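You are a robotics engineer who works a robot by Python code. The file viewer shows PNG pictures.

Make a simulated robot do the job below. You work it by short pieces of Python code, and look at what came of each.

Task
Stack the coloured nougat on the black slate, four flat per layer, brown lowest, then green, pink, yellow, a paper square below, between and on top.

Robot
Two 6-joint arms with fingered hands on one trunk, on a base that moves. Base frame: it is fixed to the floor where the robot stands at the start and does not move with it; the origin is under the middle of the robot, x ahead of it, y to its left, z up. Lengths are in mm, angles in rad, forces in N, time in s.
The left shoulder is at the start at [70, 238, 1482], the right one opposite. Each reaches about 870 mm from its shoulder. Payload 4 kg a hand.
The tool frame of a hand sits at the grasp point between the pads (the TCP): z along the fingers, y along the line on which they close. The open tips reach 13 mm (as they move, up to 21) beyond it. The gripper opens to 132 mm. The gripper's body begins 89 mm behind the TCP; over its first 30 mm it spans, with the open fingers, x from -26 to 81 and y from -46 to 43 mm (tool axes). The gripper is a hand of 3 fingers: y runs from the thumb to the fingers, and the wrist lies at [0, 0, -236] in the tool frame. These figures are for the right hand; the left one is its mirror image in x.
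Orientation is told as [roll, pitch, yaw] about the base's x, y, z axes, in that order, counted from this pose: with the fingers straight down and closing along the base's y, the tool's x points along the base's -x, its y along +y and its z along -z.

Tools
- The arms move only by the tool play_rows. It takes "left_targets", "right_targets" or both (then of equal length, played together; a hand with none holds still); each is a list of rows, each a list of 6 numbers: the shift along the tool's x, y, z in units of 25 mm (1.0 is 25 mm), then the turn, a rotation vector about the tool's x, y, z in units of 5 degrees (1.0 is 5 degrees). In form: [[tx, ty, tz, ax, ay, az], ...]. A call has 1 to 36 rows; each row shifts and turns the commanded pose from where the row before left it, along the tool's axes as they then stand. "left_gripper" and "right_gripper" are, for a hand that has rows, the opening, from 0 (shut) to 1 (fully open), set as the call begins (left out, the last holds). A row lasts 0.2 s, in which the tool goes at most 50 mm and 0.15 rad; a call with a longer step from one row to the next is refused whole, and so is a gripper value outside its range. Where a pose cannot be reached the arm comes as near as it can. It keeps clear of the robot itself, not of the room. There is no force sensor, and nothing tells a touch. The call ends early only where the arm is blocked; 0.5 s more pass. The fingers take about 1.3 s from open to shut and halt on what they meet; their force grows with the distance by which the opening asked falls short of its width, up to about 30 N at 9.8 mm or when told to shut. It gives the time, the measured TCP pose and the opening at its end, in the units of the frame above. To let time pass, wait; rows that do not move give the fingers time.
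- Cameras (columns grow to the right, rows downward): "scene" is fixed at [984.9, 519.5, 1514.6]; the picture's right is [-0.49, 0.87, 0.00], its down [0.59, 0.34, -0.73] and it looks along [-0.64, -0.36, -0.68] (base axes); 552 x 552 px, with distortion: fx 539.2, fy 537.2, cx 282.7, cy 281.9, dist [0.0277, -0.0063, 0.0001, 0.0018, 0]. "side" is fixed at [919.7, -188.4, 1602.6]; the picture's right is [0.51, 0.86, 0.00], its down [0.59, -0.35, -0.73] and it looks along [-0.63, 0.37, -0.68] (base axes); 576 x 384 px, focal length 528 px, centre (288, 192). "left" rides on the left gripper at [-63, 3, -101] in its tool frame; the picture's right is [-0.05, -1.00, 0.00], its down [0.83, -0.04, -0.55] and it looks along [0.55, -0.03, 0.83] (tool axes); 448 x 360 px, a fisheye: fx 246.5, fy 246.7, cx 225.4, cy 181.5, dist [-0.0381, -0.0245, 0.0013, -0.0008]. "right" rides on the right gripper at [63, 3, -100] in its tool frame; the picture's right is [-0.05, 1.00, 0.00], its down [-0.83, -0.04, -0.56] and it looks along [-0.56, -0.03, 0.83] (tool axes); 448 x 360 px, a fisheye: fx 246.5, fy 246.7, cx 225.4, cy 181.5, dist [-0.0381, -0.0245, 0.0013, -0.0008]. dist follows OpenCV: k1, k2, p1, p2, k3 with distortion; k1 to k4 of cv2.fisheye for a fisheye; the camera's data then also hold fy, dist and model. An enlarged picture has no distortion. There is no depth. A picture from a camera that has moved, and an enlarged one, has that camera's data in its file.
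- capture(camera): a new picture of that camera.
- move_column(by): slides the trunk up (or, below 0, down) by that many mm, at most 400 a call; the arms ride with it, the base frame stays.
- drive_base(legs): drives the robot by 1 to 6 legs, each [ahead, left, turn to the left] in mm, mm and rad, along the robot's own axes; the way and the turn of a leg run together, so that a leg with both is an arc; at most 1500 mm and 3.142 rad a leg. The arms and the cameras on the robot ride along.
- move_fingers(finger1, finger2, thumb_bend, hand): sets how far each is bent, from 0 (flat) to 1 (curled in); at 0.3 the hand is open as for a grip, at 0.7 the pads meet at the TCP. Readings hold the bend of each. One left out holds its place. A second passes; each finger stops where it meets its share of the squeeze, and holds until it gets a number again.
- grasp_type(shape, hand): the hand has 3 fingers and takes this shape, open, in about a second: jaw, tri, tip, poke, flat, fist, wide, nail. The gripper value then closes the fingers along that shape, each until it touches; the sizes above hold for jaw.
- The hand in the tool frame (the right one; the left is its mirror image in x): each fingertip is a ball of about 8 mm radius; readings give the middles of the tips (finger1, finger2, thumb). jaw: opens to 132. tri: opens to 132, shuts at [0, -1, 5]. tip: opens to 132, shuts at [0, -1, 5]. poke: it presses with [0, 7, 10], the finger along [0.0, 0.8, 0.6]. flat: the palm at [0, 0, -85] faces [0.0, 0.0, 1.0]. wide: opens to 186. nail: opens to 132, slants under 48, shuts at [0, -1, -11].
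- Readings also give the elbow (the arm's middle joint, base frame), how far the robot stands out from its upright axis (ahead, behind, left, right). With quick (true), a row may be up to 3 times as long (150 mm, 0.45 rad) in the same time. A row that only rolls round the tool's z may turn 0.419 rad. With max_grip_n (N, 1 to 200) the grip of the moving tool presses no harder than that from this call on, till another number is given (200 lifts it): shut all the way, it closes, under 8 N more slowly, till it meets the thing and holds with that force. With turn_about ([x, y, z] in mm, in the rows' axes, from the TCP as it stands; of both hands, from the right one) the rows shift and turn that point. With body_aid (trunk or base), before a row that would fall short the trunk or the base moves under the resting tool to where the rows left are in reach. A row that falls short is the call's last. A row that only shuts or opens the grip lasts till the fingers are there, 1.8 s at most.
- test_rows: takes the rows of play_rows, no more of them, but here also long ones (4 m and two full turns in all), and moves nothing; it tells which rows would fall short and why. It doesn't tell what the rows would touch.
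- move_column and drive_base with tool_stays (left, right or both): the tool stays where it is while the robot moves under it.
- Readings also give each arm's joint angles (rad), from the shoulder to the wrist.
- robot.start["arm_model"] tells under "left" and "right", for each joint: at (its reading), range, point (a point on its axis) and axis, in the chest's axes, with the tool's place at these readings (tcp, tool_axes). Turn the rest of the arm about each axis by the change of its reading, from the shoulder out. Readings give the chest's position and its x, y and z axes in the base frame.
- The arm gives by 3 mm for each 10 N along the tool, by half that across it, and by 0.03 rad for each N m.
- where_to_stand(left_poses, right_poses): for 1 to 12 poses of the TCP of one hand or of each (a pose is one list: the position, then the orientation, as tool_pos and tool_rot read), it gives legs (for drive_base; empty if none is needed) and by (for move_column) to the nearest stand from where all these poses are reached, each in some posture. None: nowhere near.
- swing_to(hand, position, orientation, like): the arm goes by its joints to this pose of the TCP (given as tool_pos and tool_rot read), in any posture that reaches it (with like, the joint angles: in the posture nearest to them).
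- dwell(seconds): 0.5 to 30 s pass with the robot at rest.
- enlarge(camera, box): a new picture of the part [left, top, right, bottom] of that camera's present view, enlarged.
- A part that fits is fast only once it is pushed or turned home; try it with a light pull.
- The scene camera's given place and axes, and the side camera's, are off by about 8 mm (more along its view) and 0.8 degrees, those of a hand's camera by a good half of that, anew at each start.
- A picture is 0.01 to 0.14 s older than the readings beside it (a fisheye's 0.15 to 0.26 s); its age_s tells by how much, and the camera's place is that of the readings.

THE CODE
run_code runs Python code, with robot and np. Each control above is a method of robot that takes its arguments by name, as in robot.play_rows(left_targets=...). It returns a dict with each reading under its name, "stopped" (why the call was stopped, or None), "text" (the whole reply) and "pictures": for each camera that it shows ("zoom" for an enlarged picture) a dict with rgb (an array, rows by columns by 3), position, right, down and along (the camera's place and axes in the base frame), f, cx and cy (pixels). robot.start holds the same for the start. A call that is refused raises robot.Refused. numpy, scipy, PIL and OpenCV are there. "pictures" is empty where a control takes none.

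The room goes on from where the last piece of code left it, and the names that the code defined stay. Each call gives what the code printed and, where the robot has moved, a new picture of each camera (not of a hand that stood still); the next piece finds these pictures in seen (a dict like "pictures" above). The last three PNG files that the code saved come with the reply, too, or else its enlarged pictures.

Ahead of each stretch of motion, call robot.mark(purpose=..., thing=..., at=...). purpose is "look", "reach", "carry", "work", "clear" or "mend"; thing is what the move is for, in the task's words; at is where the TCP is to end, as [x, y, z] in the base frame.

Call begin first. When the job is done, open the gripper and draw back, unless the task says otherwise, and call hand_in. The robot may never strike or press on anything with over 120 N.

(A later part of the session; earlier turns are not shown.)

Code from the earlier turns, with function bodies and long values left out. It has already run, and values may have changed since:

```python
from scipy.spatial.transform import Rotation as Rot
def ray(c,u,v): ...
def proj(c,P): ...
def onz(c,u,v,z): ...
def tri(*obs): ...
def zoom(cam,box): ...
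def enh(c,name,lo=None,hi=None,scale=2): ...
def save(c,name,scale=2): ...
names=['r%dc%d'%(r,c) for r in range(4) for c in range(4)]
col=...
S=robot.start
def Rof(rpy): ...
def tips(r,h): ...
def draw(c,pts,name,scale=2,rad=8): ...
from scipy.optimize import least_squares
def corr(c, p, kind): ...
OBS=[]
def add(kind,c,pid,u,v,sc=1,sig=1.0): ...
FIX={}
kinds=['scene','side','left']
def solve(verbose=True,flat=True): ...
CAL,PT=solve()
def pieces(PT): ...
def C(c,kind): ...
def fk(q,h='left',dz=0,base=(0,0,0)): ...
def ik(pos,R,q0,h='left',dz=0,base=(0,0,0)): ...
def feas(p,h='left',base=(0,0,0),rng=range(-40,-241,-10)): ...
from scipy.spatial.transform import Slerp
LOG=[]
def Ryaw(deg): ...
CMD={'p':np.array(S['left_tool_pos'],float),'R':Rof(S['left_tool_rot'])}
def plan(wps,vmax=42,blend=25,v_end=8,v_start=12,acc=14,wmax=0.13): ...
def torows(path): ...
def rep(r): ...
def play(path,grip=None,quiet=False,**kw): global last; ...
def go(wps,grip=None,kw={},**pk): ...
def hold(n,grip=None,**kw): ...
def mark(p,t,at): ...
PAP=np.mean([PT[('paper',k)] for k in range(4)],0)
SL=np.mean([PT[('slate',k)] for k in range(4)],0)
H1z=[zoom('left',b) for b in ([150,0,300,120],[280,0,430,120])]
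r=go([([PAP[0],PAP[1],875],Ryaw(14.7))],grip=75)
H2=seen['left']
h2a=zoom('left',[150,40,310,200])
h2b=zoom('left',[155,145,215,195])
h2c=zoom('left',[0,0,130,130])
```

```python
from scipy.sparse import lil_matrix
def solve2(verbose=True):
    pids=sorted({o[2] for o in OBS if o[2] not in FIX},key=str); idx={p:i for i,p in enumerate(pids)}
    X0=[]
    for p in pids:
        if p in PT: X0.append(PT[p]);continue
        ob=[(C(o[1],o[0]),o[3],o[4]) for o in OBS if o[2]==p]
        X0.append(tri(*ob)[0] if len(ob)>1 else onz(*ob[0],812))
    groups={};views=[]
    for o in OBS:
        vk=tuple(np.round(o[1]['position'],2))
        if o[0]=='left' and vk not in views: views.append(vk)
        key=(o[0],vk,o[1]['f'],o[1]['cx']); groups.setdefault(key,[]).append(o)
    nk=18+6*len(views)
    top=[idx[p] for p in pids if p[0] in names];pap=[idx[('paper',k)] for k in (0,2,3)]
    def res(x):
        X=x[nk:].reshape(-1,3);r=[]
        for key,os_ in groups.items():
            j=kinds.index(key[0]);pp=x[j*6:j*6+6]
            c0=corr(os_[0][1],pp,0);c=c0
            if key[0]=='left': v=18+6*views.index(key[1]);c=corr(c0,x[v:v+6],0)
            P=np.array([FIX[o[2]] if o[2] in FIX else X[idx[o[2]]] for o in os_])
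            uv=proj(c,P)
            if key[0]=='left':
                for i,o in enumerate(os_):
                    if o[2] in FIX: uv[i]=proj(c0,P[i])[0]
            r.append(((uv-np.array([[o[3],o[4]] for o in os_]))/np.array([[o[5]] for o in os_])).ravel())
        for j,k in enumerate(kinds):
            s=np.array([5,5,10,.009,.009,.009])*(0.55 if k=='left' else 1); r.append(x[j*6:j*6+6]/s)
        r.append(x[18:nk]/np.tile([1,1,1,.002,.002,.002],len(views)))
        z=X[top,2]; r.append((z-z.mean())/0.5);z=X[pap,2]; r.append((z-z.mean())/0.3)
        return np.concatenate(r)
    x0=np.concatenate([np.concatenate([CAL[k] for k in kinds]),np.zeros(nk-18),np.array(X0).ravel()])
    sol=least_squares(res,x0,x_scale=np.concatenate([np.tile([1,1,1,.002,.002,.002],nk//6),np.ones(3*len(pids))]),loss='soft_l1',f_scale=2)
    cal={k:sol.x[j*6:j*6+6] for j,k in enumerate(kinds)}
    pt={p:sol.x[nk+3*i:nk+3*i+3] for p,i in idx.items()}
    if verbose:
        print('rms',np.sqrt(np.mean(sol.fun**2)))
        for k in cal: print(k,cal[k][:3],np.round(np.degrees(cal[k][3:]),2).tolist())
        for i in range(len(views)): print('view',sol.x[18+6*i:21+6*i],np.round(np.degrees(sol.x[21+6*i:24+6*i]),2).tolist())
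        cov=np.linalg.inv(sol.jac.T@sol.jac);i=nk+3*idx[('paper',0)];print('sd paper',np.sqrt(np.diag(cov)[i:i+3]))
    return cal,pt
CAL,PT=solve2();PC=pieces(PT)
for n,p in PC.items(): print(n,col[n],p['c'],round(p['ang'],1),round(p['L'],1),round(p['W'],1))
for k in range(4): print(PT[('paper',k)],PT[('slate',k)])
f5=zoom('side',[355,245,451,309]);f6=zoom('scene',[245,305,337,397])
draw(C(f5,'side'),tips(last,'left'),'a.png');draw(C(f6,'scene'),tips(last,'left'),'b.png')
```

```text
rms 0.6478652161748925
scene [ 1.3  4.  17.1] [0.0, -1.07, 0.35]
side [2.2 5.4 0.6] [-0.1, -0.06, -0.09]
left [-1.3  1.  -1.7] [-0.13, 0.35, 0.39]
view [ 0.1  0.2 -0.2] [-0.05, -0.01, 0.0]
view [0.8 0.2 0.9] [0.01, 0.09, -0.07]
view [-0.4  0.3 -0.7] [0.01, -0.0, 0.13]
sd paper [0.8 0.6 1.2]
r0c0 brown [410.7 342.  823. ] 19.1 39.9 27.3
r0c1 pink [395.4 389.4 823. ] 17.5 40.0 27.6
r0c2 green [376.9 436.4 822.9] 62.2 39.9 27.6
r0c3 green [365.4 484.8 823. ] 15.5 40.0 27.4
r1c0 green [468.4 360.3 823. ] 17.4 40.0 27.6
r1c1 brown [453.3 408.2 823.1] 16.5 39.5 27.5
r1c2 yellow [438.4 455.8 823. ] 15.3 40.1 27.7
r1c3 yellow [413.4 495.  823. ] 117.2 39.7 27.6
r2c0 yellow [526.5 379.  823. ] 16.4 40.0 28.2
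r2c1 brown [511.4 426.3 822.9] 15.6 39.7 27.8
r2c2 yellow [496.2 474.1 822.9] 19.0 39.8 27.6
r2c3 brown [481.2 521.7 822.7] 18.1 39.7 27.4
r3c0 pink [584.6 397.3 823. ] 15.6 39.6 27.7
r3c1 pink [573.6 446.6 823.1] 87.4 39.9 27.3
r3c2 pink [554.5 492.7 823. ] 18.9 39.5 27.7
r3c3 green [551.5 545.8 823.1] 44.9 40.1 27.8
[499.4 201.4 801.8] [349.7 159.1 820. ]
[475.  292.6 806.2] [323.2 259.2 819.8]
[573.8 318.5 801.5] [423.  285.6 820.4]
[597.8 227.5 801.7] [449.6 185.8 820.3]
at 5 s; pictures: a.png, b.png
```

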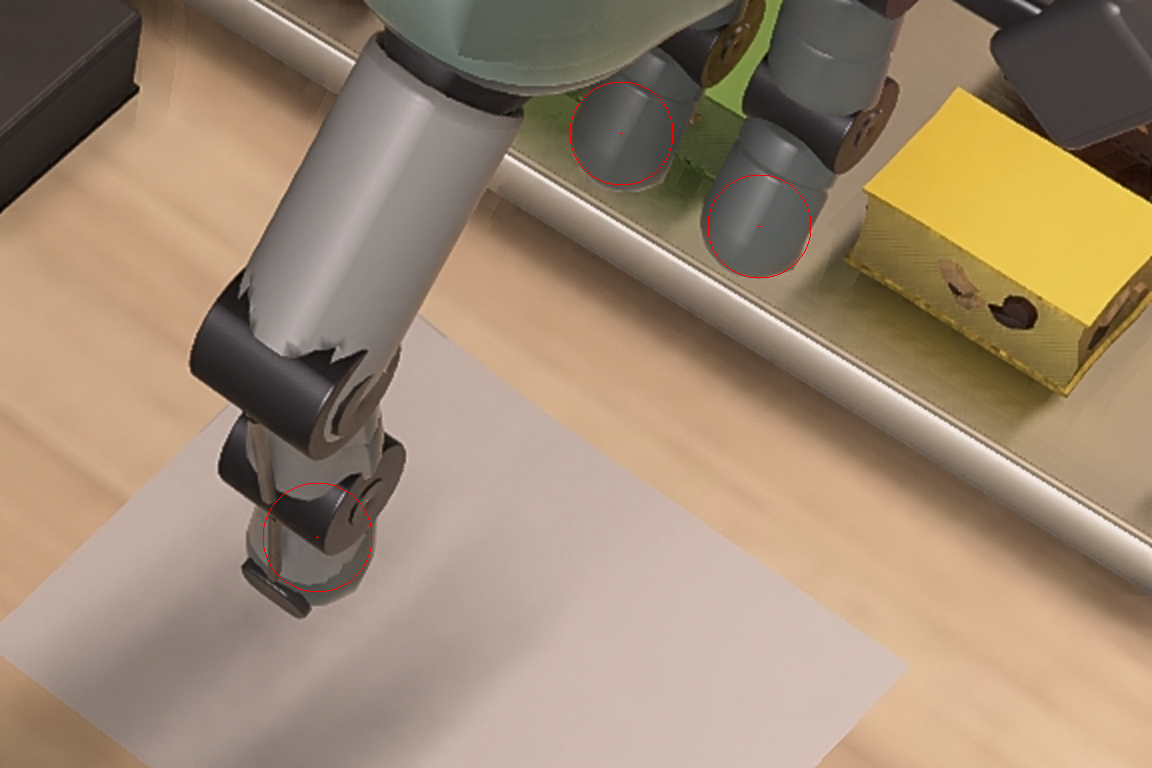

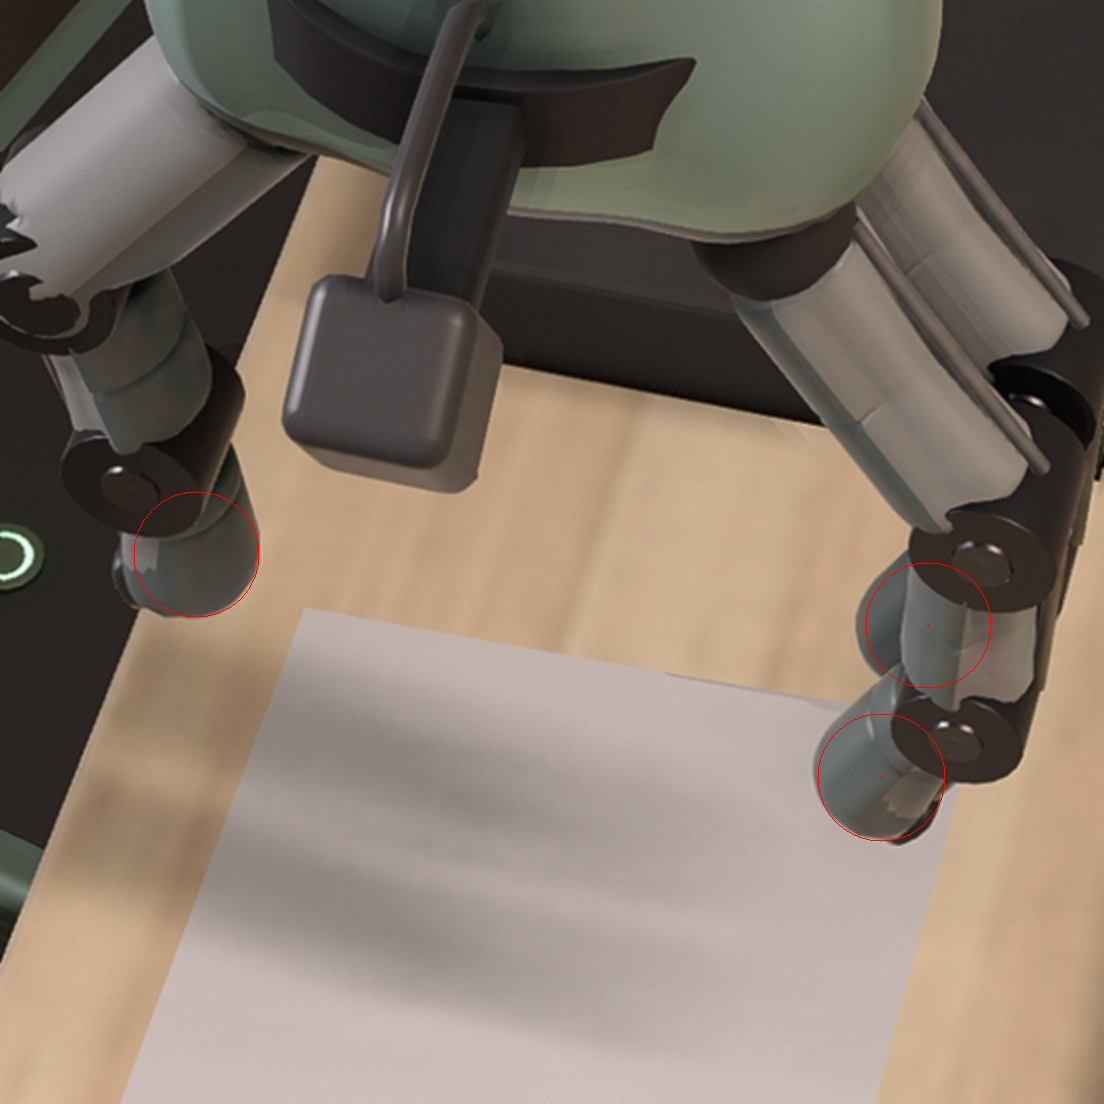

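```python
PAP=np.mean([PT[('paper',k)] for k in range(4)],0);SL=np.mean([PT[('slate',k)] for k in range(4)],0)
PAP[2]=801.7
mark('reach','paper square',[PAP[0],PAP[1],815])
r=go([([PAP[0]+1,PAP[1]-.5,818],Ryaw(14.7))],grip=50)
print(tips(r,'left'))
f5=zoom('side',[355,255,451,319]);f6=zoom('scene',[245,325,337,417]);h=zoom('left',[110,70,340,260])
draw(C(f5,'side'),tips(last,'left'),'a.png',1.5);draw(C(f6,'scene'),tips(last,'left'),'b.png',1.5);save(h,'c.png')
```

```text
t 6.5 stop None pos [535.0, 261.9, 820.7] err [-2.5  2.4  2.7] roterr [0.005, 0.0, -0.002] w 50.2 tips [[-11.6, 33.4, 5.6], [12.1, 32.4, 5.4], [0.3, -33.6, 4.2]] bend [0.55, 0.55, 0.55] chest 1335.4
[[537.8 297.2 815.3]
 [515.1 290.2 815.4]
 [543.2 229.3 816.3]]
at 6 s; pictures: scene, left, side, a.png, b.png, c.png
```

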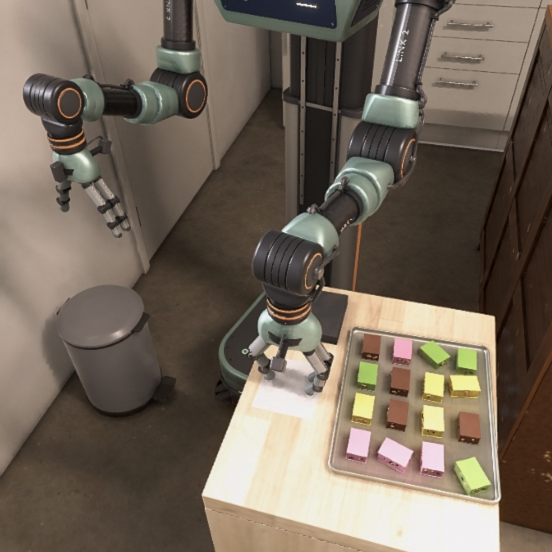

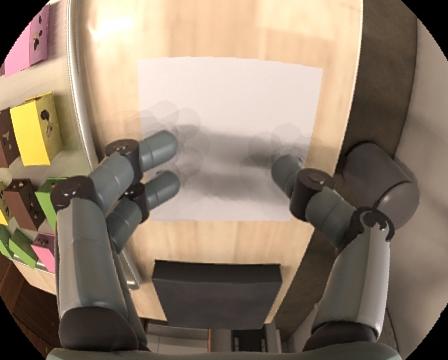

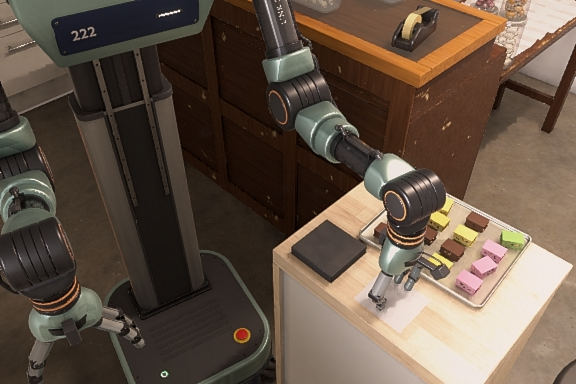

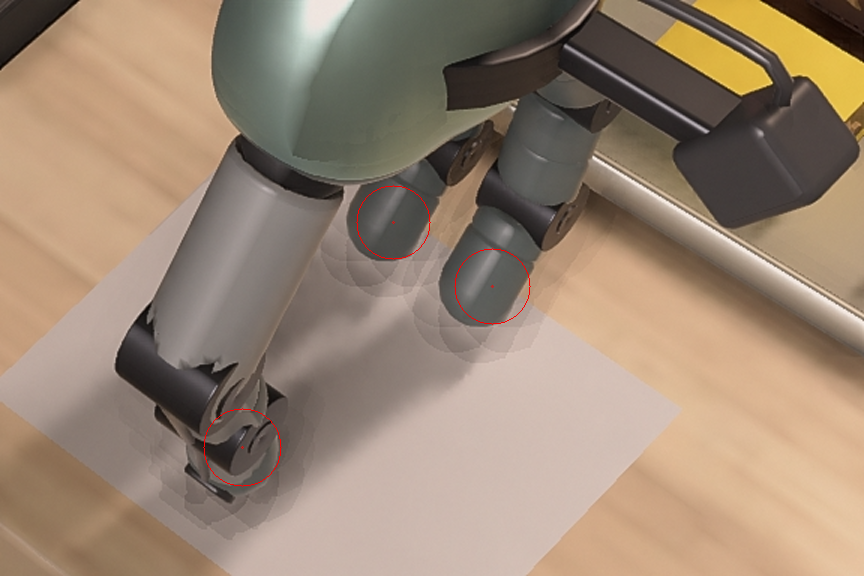

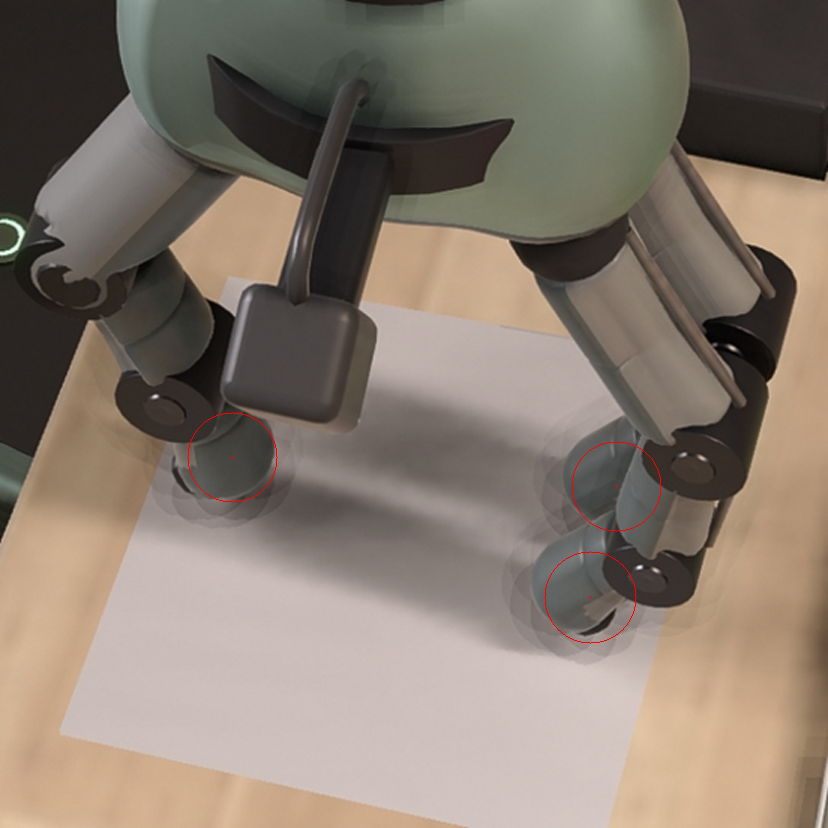

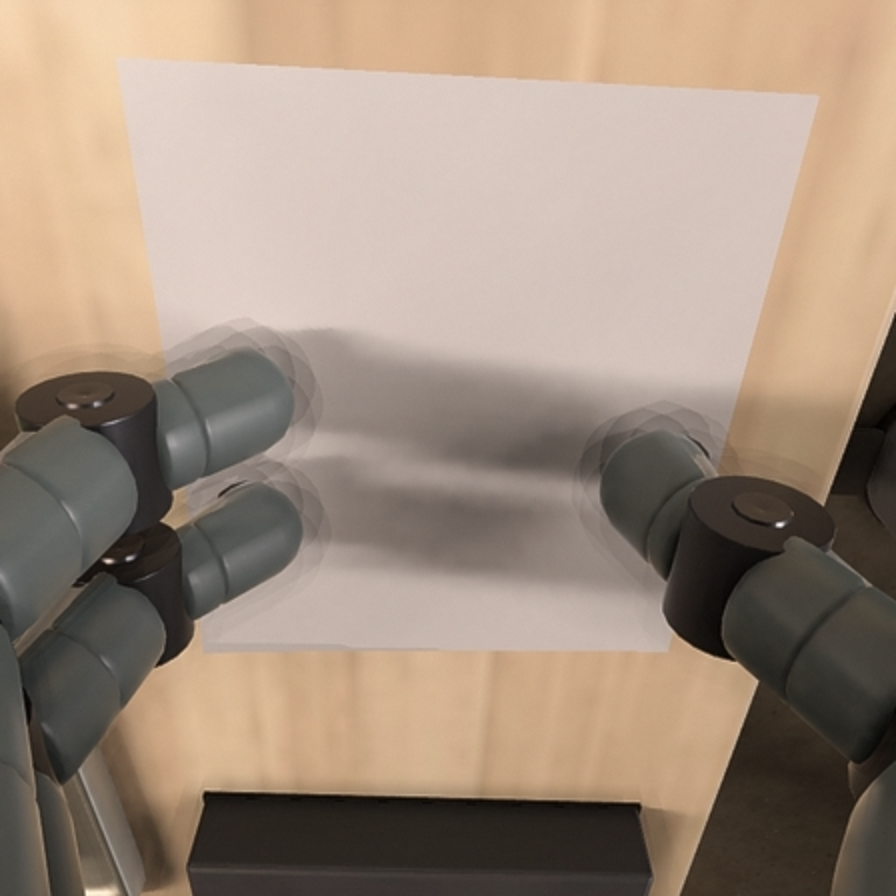

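```python
def totool(P,r=None):
    r=r or last
    return (np.array(P)-np.array(r['left_tool_pos']))@Rof(r['left_tool_rot'])
A_,B_,H_=C(f5,'side'),C(f6,'scene'),C(h,'left')
for nm,ob in {'f1 distal':[(A_,566/1.5,214/1.5),(B_,648/1.5,578/1.5),(H_,85/2,395/2)],'th distal':[(A_,258/1.5,440/1.5),(B_,166/1.5,410/1.5),(H_,763/2,508/2)],'th mid':[(A_,228/1.5,395/1.5),(B_,70/1.5,287/1.5)],'f1 mid':[(B_,693/1.5,467/1.5),(C(seen['left'],'left'),76,186)]}.items():
    P,e=tri(*ob);print(nm,totool(P),e)
for k,p in enumerate([(668,652),(204,652),(118,58),(819,96)]): print(onz(H_,p[0]/2,p[1]/2,PT[('paper',k)][2])-PT[('paper',k)])
```

```text
f1 distal [-18.6  44.4 -12.4] [np.float64(1.2), np.float64(0.5), np.float64(1.6)]
th distal [ -7.9 -42.5 -15.1] [np.float64(0.3), np.float64(0.8), np.float64(1.1)]
th mid [ -7.7 -57.5 -44.8] [np.float64(0.3), np.float64(0.3)]
f1 mid [-17.7  51.  -41.9] [np.float64(1.4), np.float64(1.4)]
[1.9 0.7 0. ]
[ 2.7 -0.4  0. ]
[ 1.7 -0.7  0. ]
[1.3 0.2 0. ]
at 6 s; pictures: none, as the robot has not moved
```

```python
CMD['p']=CMD['p']+np.array([-2.3,1.8,2.6])
def Rt(yaw,roll=0,pitch=0): return Ryaw(yaw)@Rot.from_euler('xy',np.radians([roll,pitch])).as_matrix()
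Rp=Rt(14.7,-0.5)
print((Rp@np.array([0,-33,4.2]))[2],(Rp@np.array([0,33,5.5]))[2])
r=go([([PAP[0],PAP[1],813.0],Rp)],v_start=4,v_end=3,vmax=5)
print(tips(r,'left'))
h=zoom('left',[110,70,340,260]);save(h,'c.png')
```

```text
-4.4878157483158585 -5.211814905406602
t 7.4 stop None pos [536.1, 258.9, 814.7] err [-0.4 -1.1  1.7] roterr [0.008, -0.0, -0.001] w 50.2 tips [[-11.6, 33.4, 5.6], [12.1, 32.4, 5.4], [0.3, -33.6, 4.2]] bend [0.55, 0.55, 0.55] chest 1336.8
[[538.9 294.2 809.7]
 [516.2 287.3 809.8]
 [544.3 226.4 810. ]]
at 8 s; pictures: scene, left, side, c.png
```

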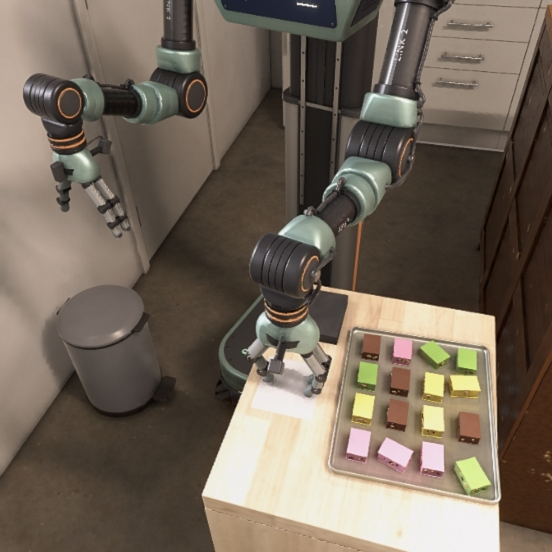

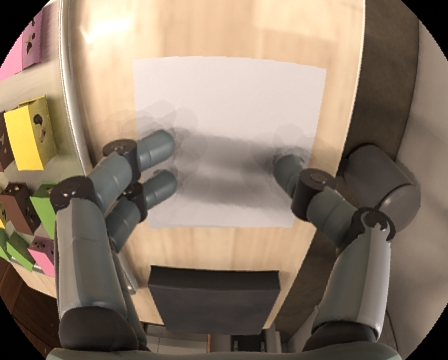

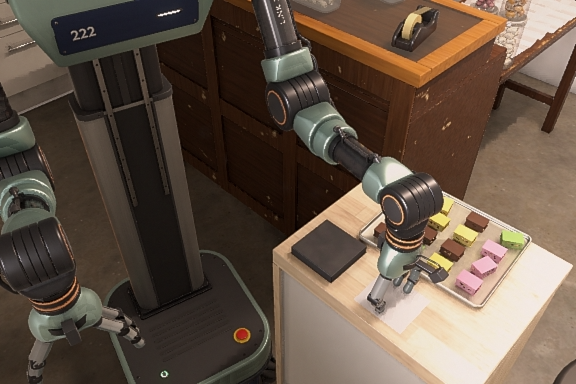

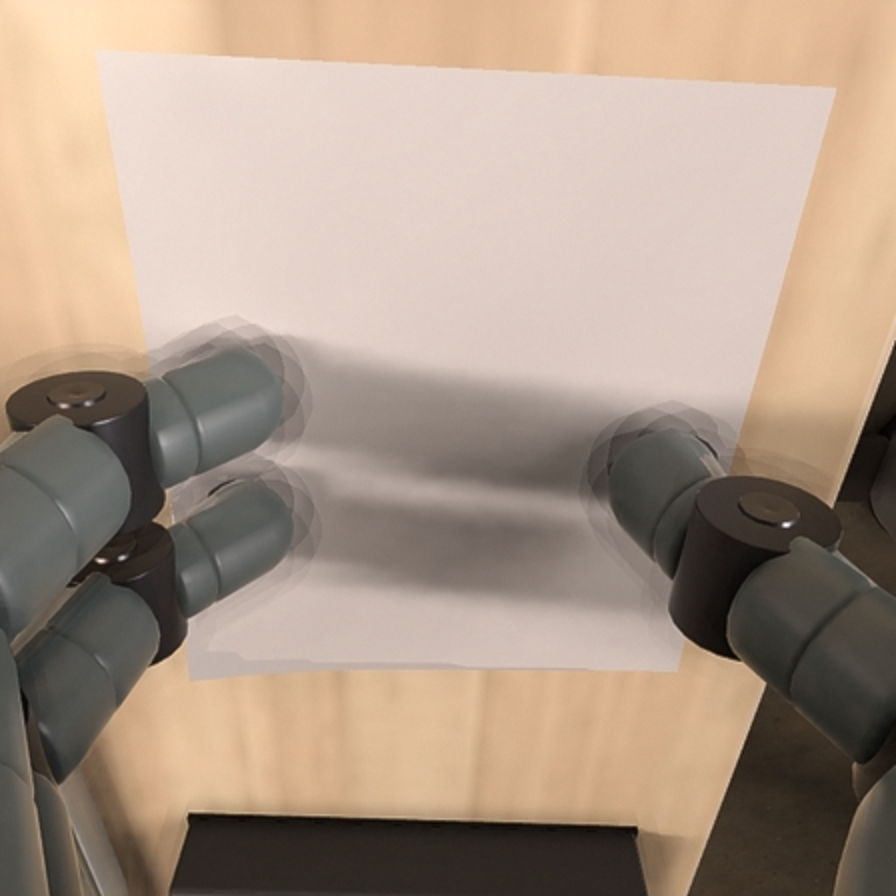

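```python
r=hold(4,grip=0,max_grip_n=7)
print(tips(r,'left'))
def look3():
    global f5,f6,h
    f5=zoom('side',[345,250,451,330]);f6=zoom('scene',[240,325,345,430]);h=zoom('left',[90,50,360,280])
    save(f5,'a.png',1.5);save(f6,'b.png',1.5);save(h,'c.png')
look3()
```

```text
t 9.0 stop None pos [537.6, 257.7, 815.1] err [ 1.1 -2.3  2.1] roterr [0.002, -0.003, 0.0] w 27.0 tips [[-11.9, 19.4, 4.8], [12.0, 23.6, 5.0], [-0.6, -21.8, 4.1]] bend [0.64, 0.61, 0.62] chest 1336.7
[[544.2 279.5 810.5]
 [520.  277.5 810.3]
 [543.7 236.8 810.8]]
at 9 s; pictures: scene, left, side, a.png, b.png, c.png
```

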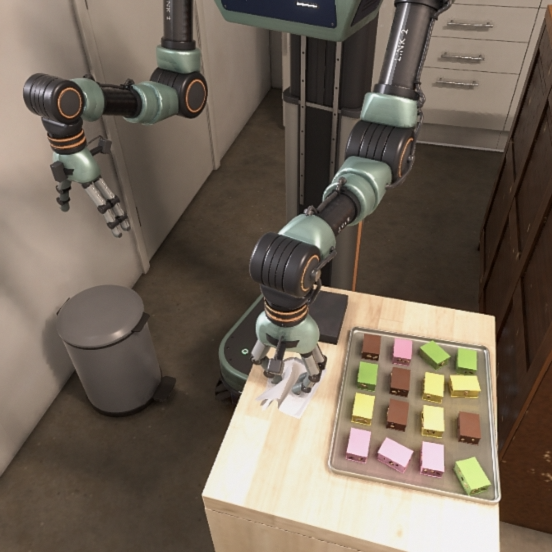

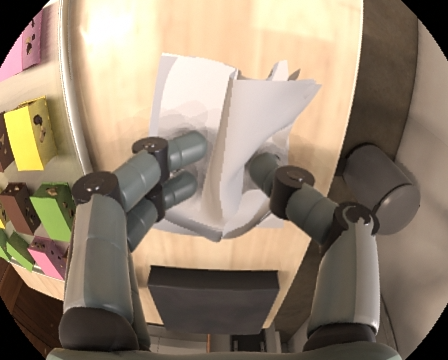

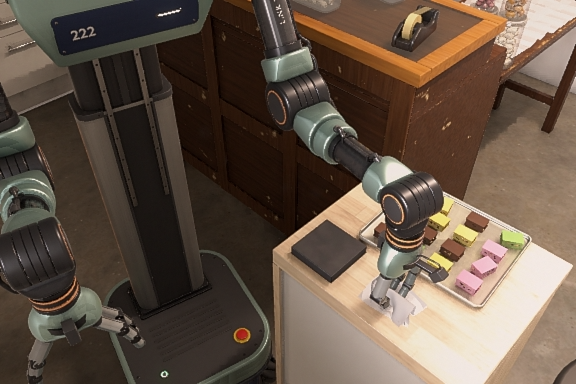

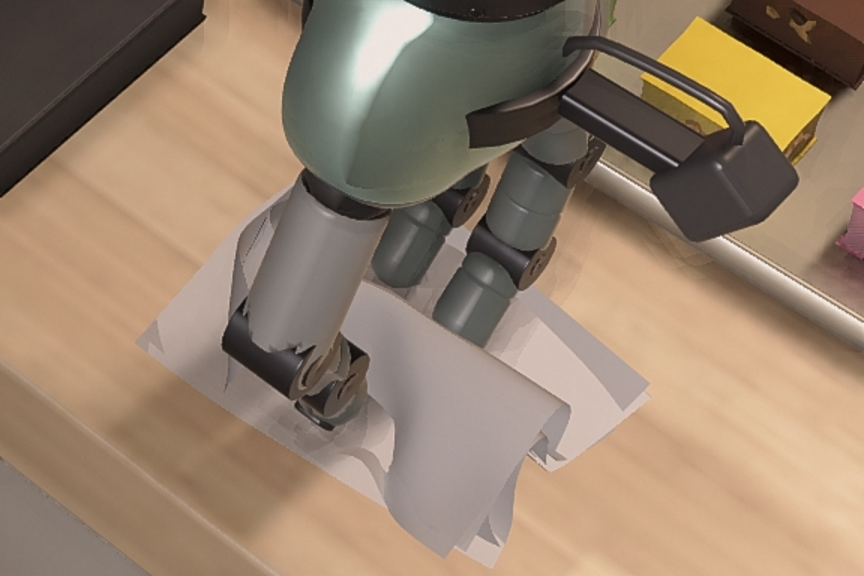

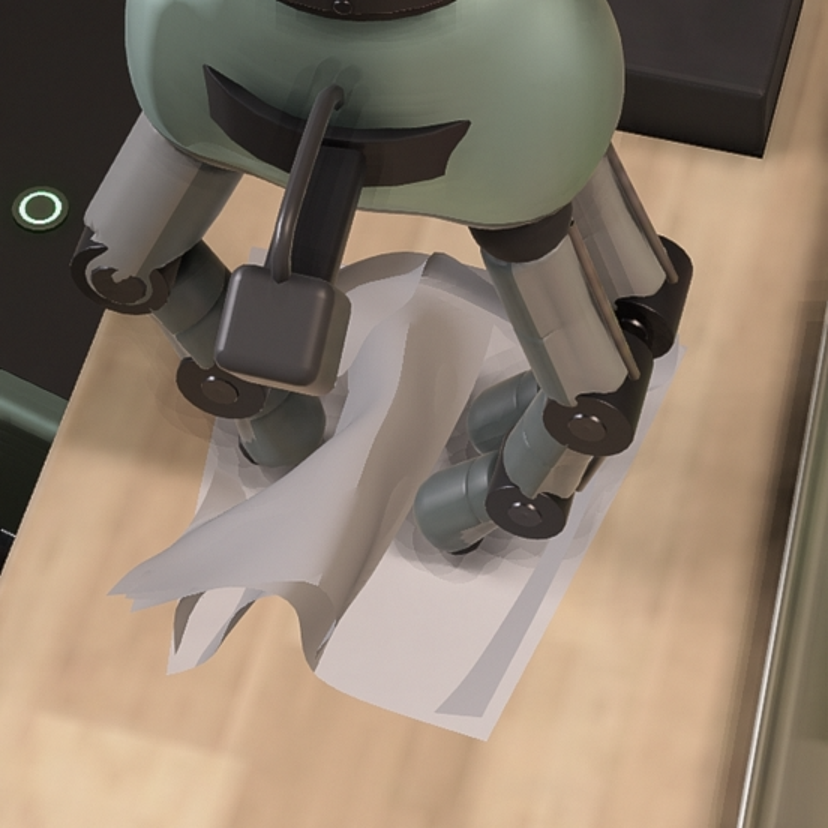

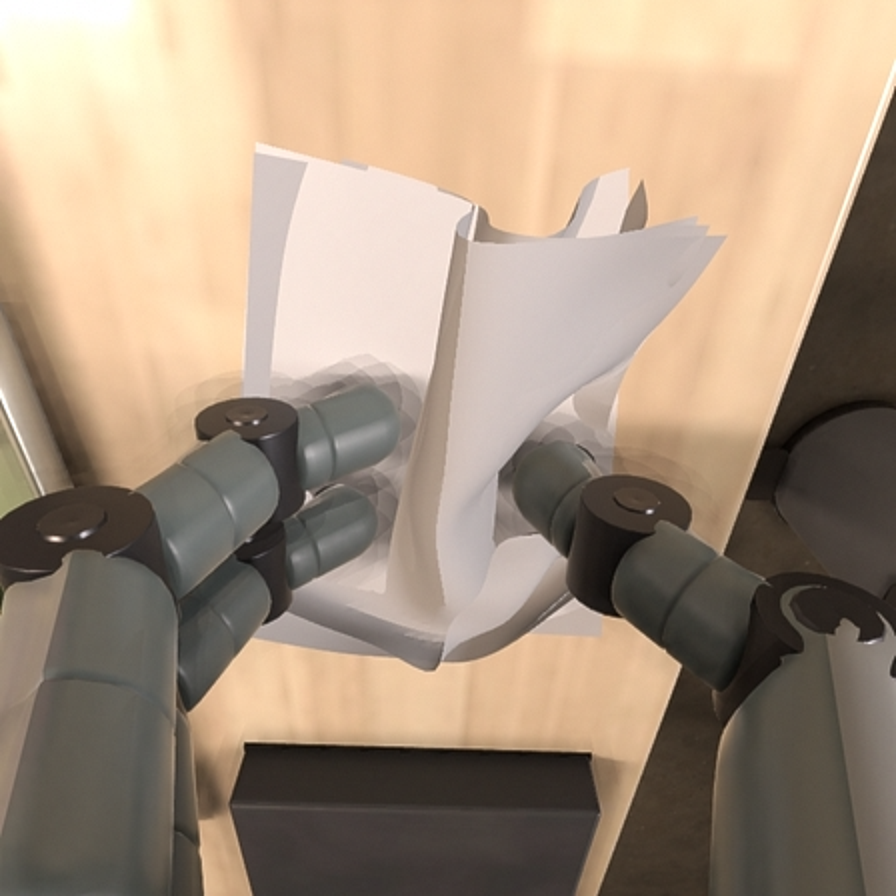

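```python
mark('mend','paper square',[PAP[0],PAP[1],822])
r=hold(3,grip=50)
h=zoom('left',[90,50,360,280]);save(h,'d.png')
r=go([([PAP[0],PAP[1],822.0],Rp)],v_start=3,v_end=3,vmax=5)
f5=zoom('side',[345,250,451,330]);save(f5,'a.png',1.5);h=zoom('left',[90,50,360,280]);save(h,'c.png')
```

```text
t 11.2 stop None pos [536.8, 257.9, 814.8] err [ 0.3 -2.1  1.8] roterr [0.001, -0.003, 0.0] w 42.9 tips [[-11.3, 29.9, 3.9], [12.0, 28.4, 4.3], [0.5, -28.6, 3.4]] bend [0.57, 0.58, 0.57] chest 1336.7
t 12.3 stop None pos [535.4, 258.5, 820.2] err [-1.1 -1.5 -1.8] roterr [0.001, -0.001, 0.0] w 46.1 tips [[-11.7, 31.5, 5.0], [11.6, 31.5, 4.9], [0.0, -31.8, 3.8]] bend [0.56, 0.56, 0.56] chest 1336.6
at 12 s; pictures: scene, left, side, d.png, a.png, c.png
```

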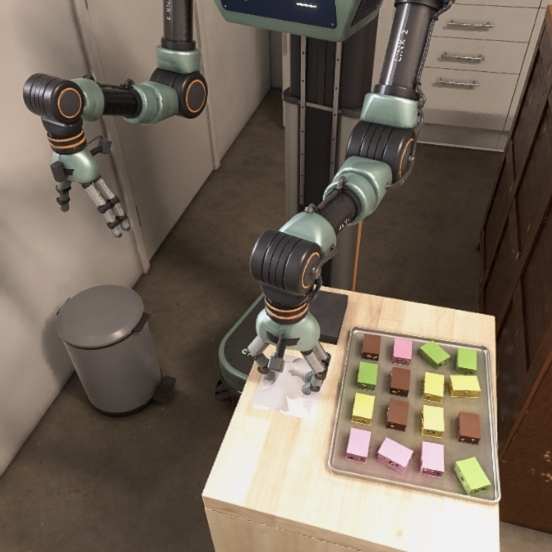

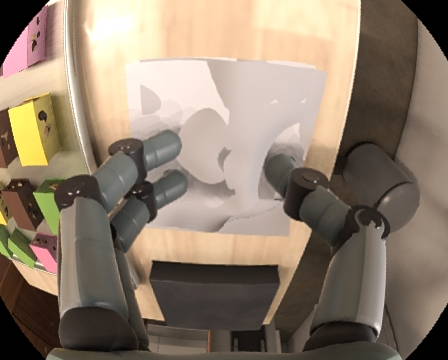

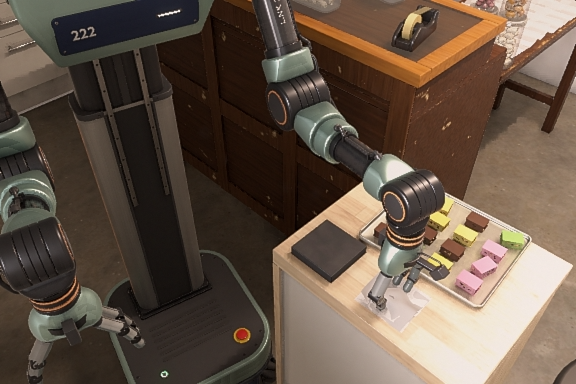

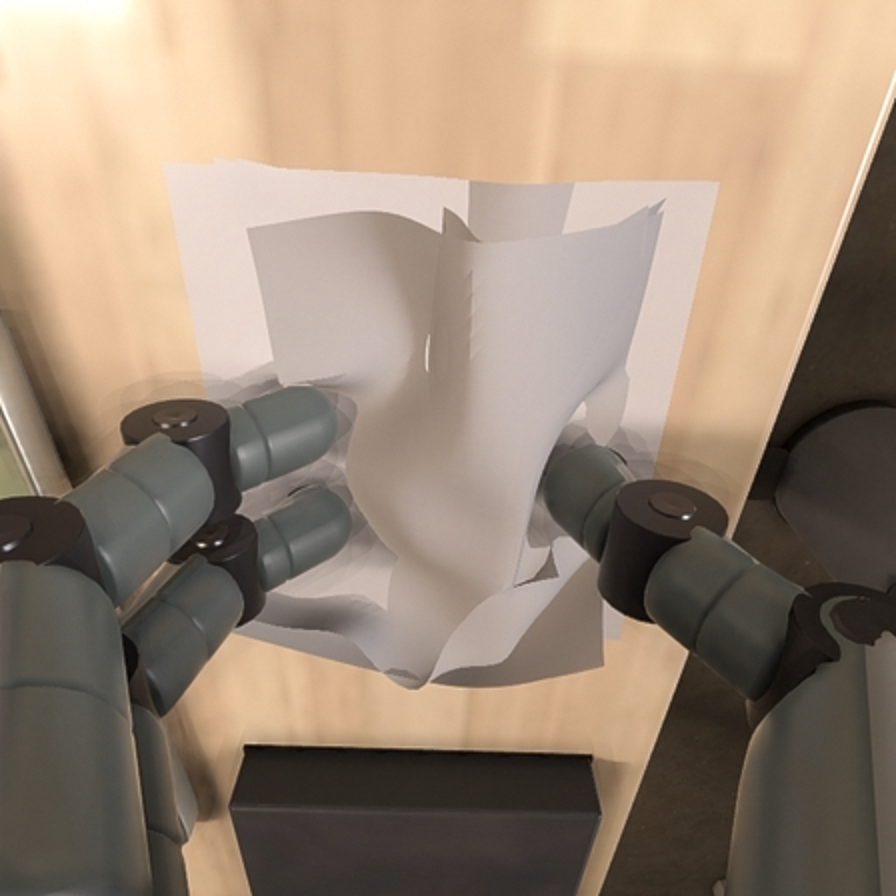

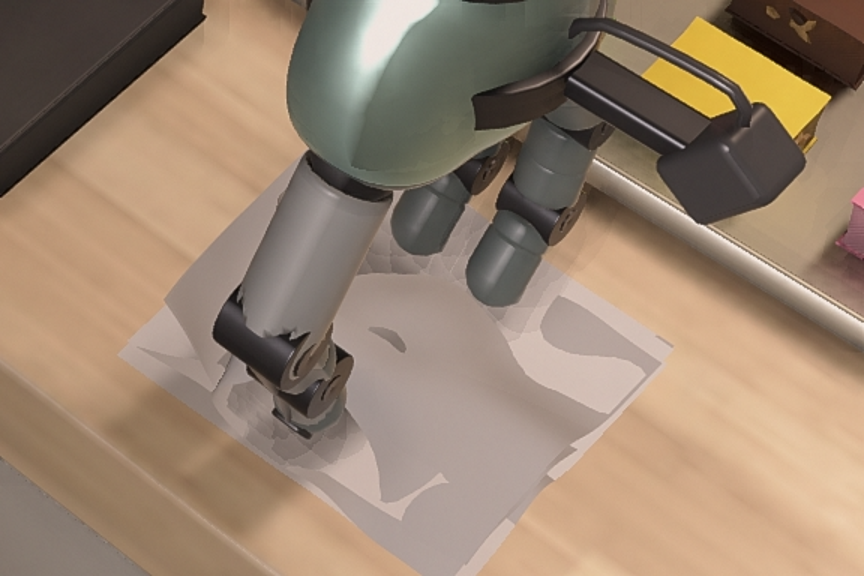

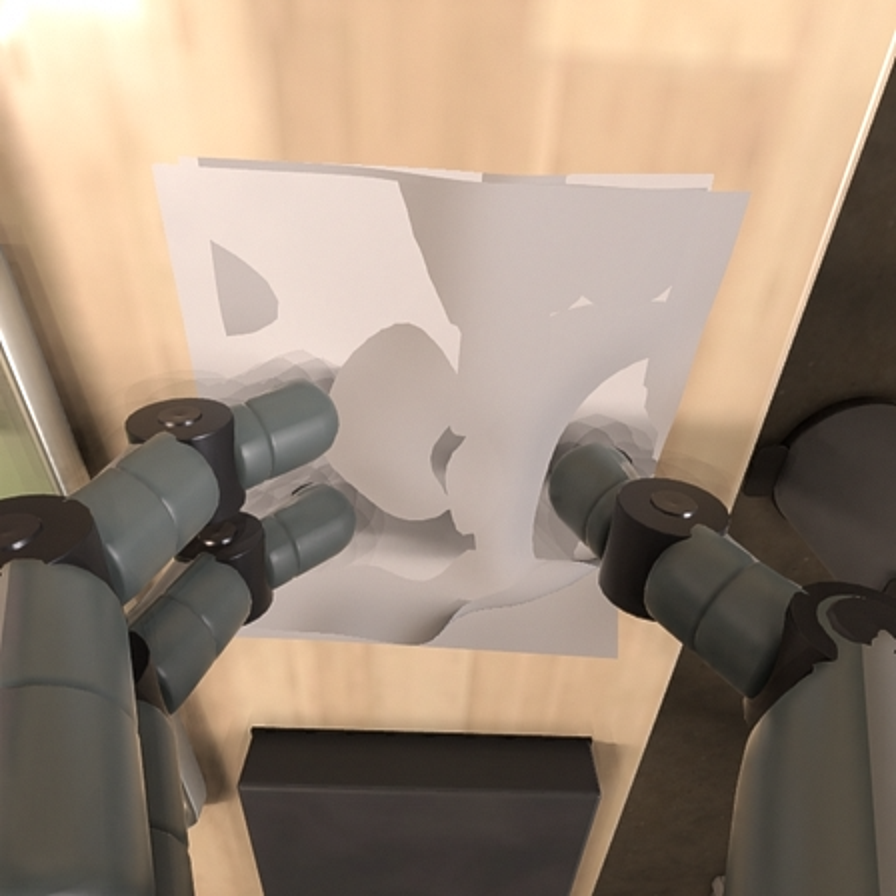

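```python
look3()
```

```text
at 12 s; pictures: a.png, b.png, c.png
```

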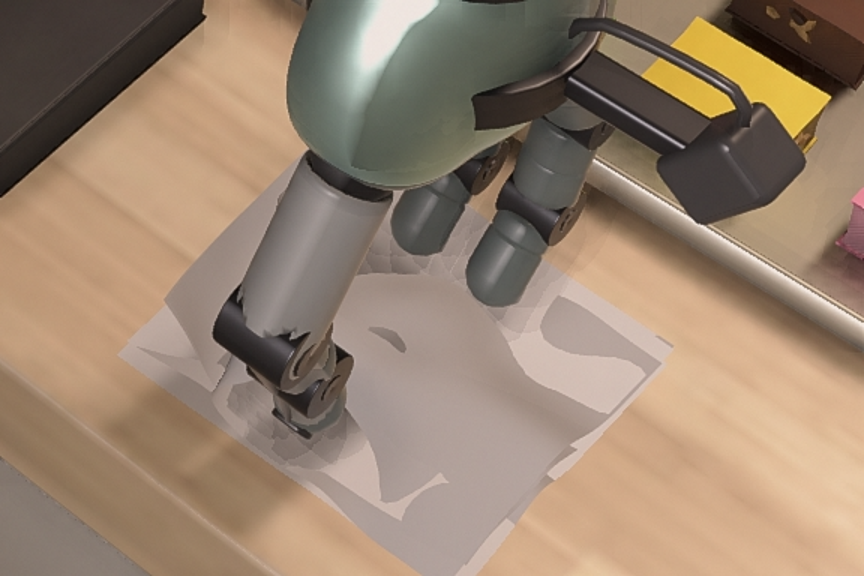

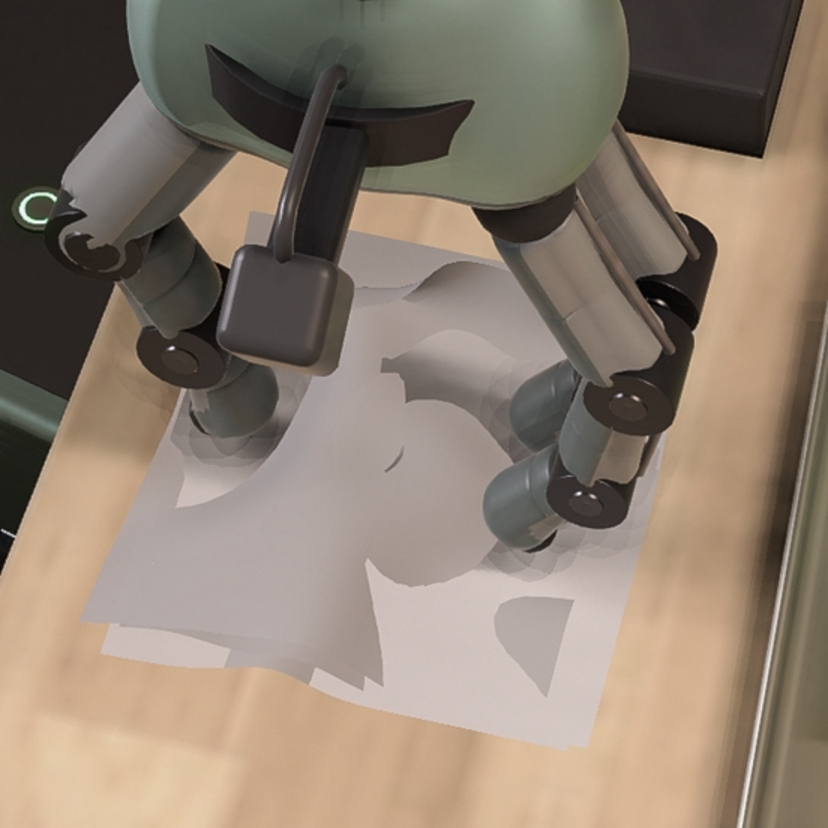

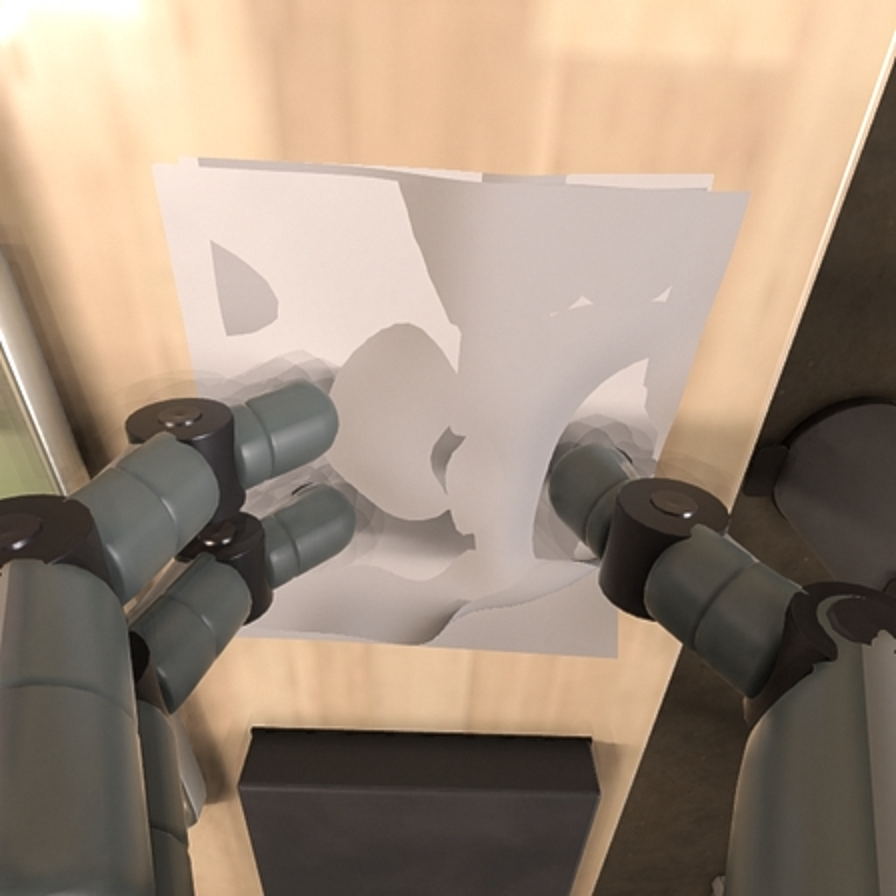

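```python
mark('mend','paper square',[PAP[0],PAP[1],850])
r=go([([PAP[0],PAP[1],850.0],Rp)],v_start=5,v_end=5,vmax=12)
r=robot.dwell(seconds=1.5)
look3()
```

```text
t 13.5 stop None pos [535.8, 257.4, 848.6] err [-0.7 -2.6 -1.4] roterr [0.001, -0.001, 0.0] w 49.3 tips [[-11.5, 33.5, 4.8], [11.7, 32.5, 5.2], [0.0, -33.8, 4.2]] bend [0.55, 0.55, 0.55] chest 1336.7
at 15 s; pictures: scene, left, side, a.png, b.png, c.png
```

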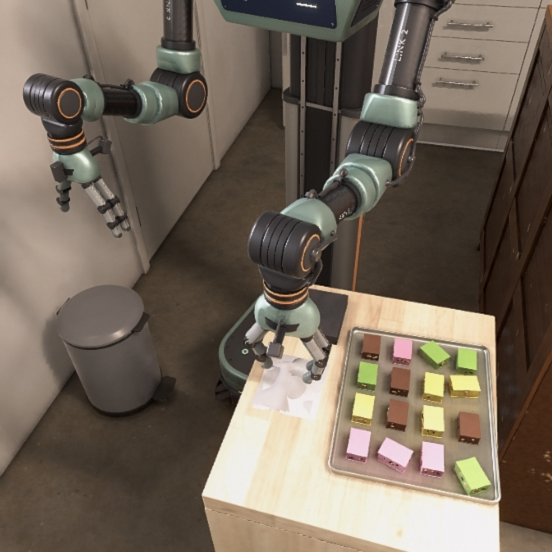

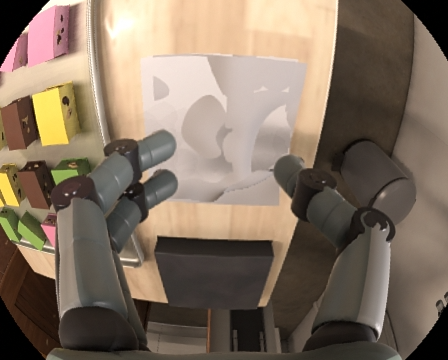

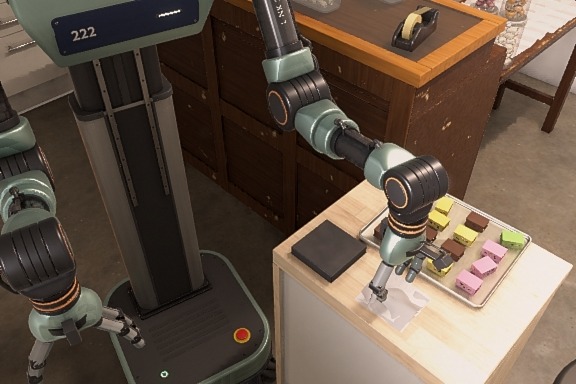

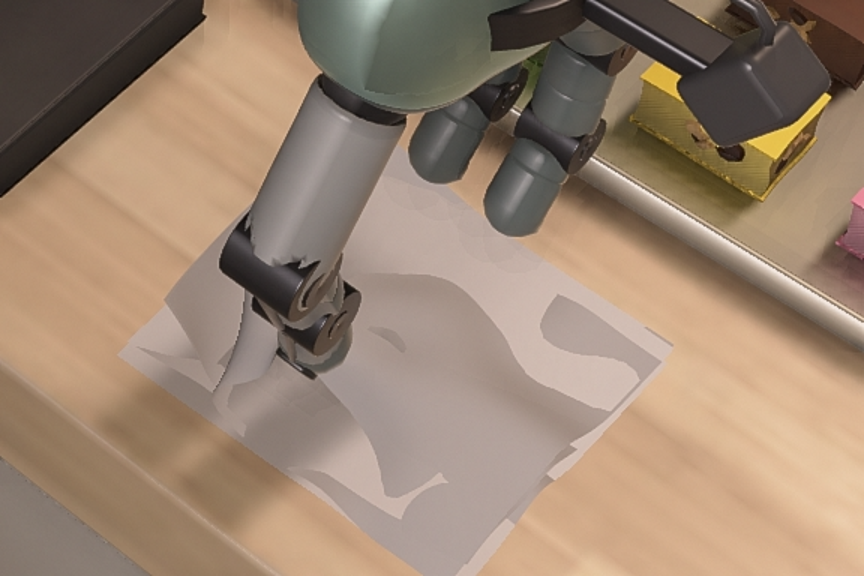

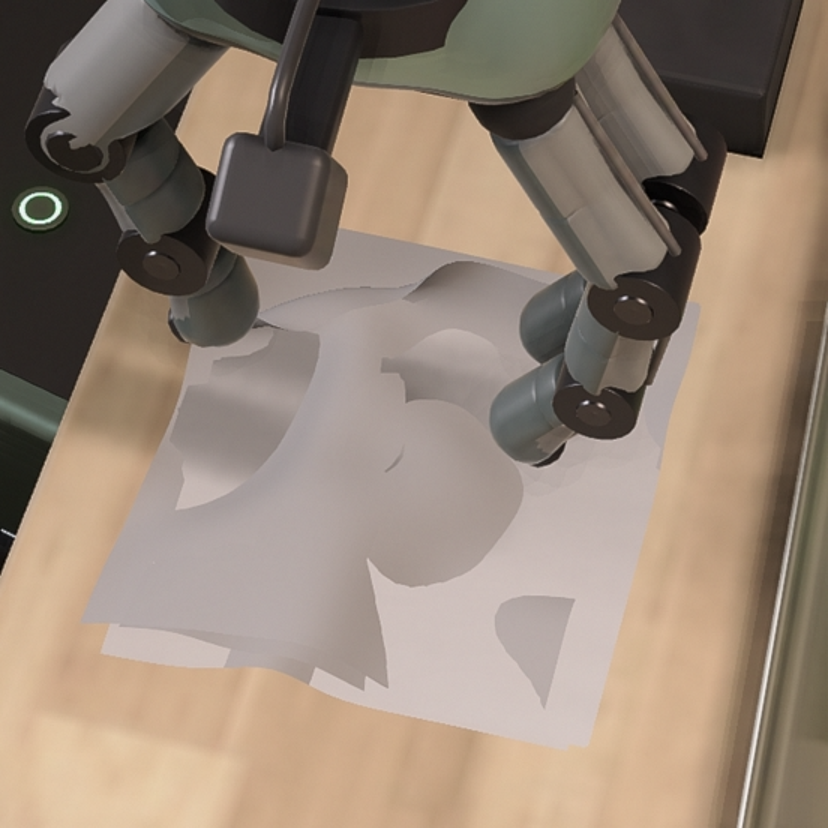

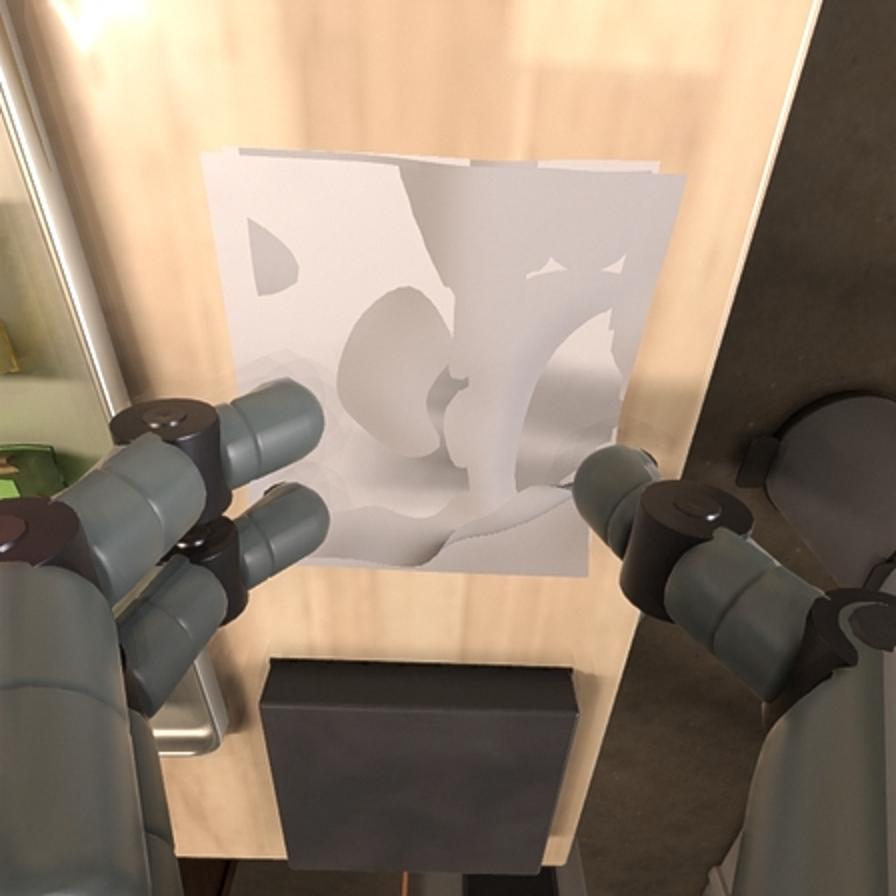

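```python
A_,B_,H_=C(f5,'side'),C(f6,'scene'),C(h,'left')
print(tri((B_,83/1.5,622/1.5),(H_,686/2,176/2)),tri((B_,101/1.5,654/1.5),(H_,660/2,162/2)),tri((B_,589/1.5,746/1.5),(H_,201/2,153/2),(A_,672/1.5,348/1.5)))
print(tri((B_,465/1.5,262/1.5),(H_,425/2,568/2)),tri((B_,544/1.5,708/1.5),(H_,247/2,218/2)),tri((B_,177/1.5,510/1.5),(H_,611/2,308/2),(A_,390/1.5,497/1.5)))
z1=zoom('left',[135,45,315,215]);enh(z1,'a.png',150,235,2.3)
z2=zoom('side',[350,265,446,345]);enh(z2,'b.png',120,220,2)
z3=zoom('scene',[245,340,337,432]);enh(z3,'c.png',130,220,2)
```

```text
(array([597.6, 225.7, 807. ]), [np.float64(0.0), np.float64(0.0)]) (array([598.4, 229.9, 800.3]), [np.float64(0.0), np.float64(0.0)]) (array([571.3, 321.9, 802.4]), [np.float64(0.2), np.float64(0.6), np.float64(0.4)])
(array([485.7, 248.1, 809.2]), [np.float64(0.1), np.float64(0.1)]) (array([562.9, 310.4, 797.6]), [np.float64(2.4), np.float64(2.4)]) (array([570.6, 229.8, 810.7]), [np.float64(1.6), np.float64(0.8), np.float64(2.4)])
at 15 s; pictures: a.png, b.png, c.png
```

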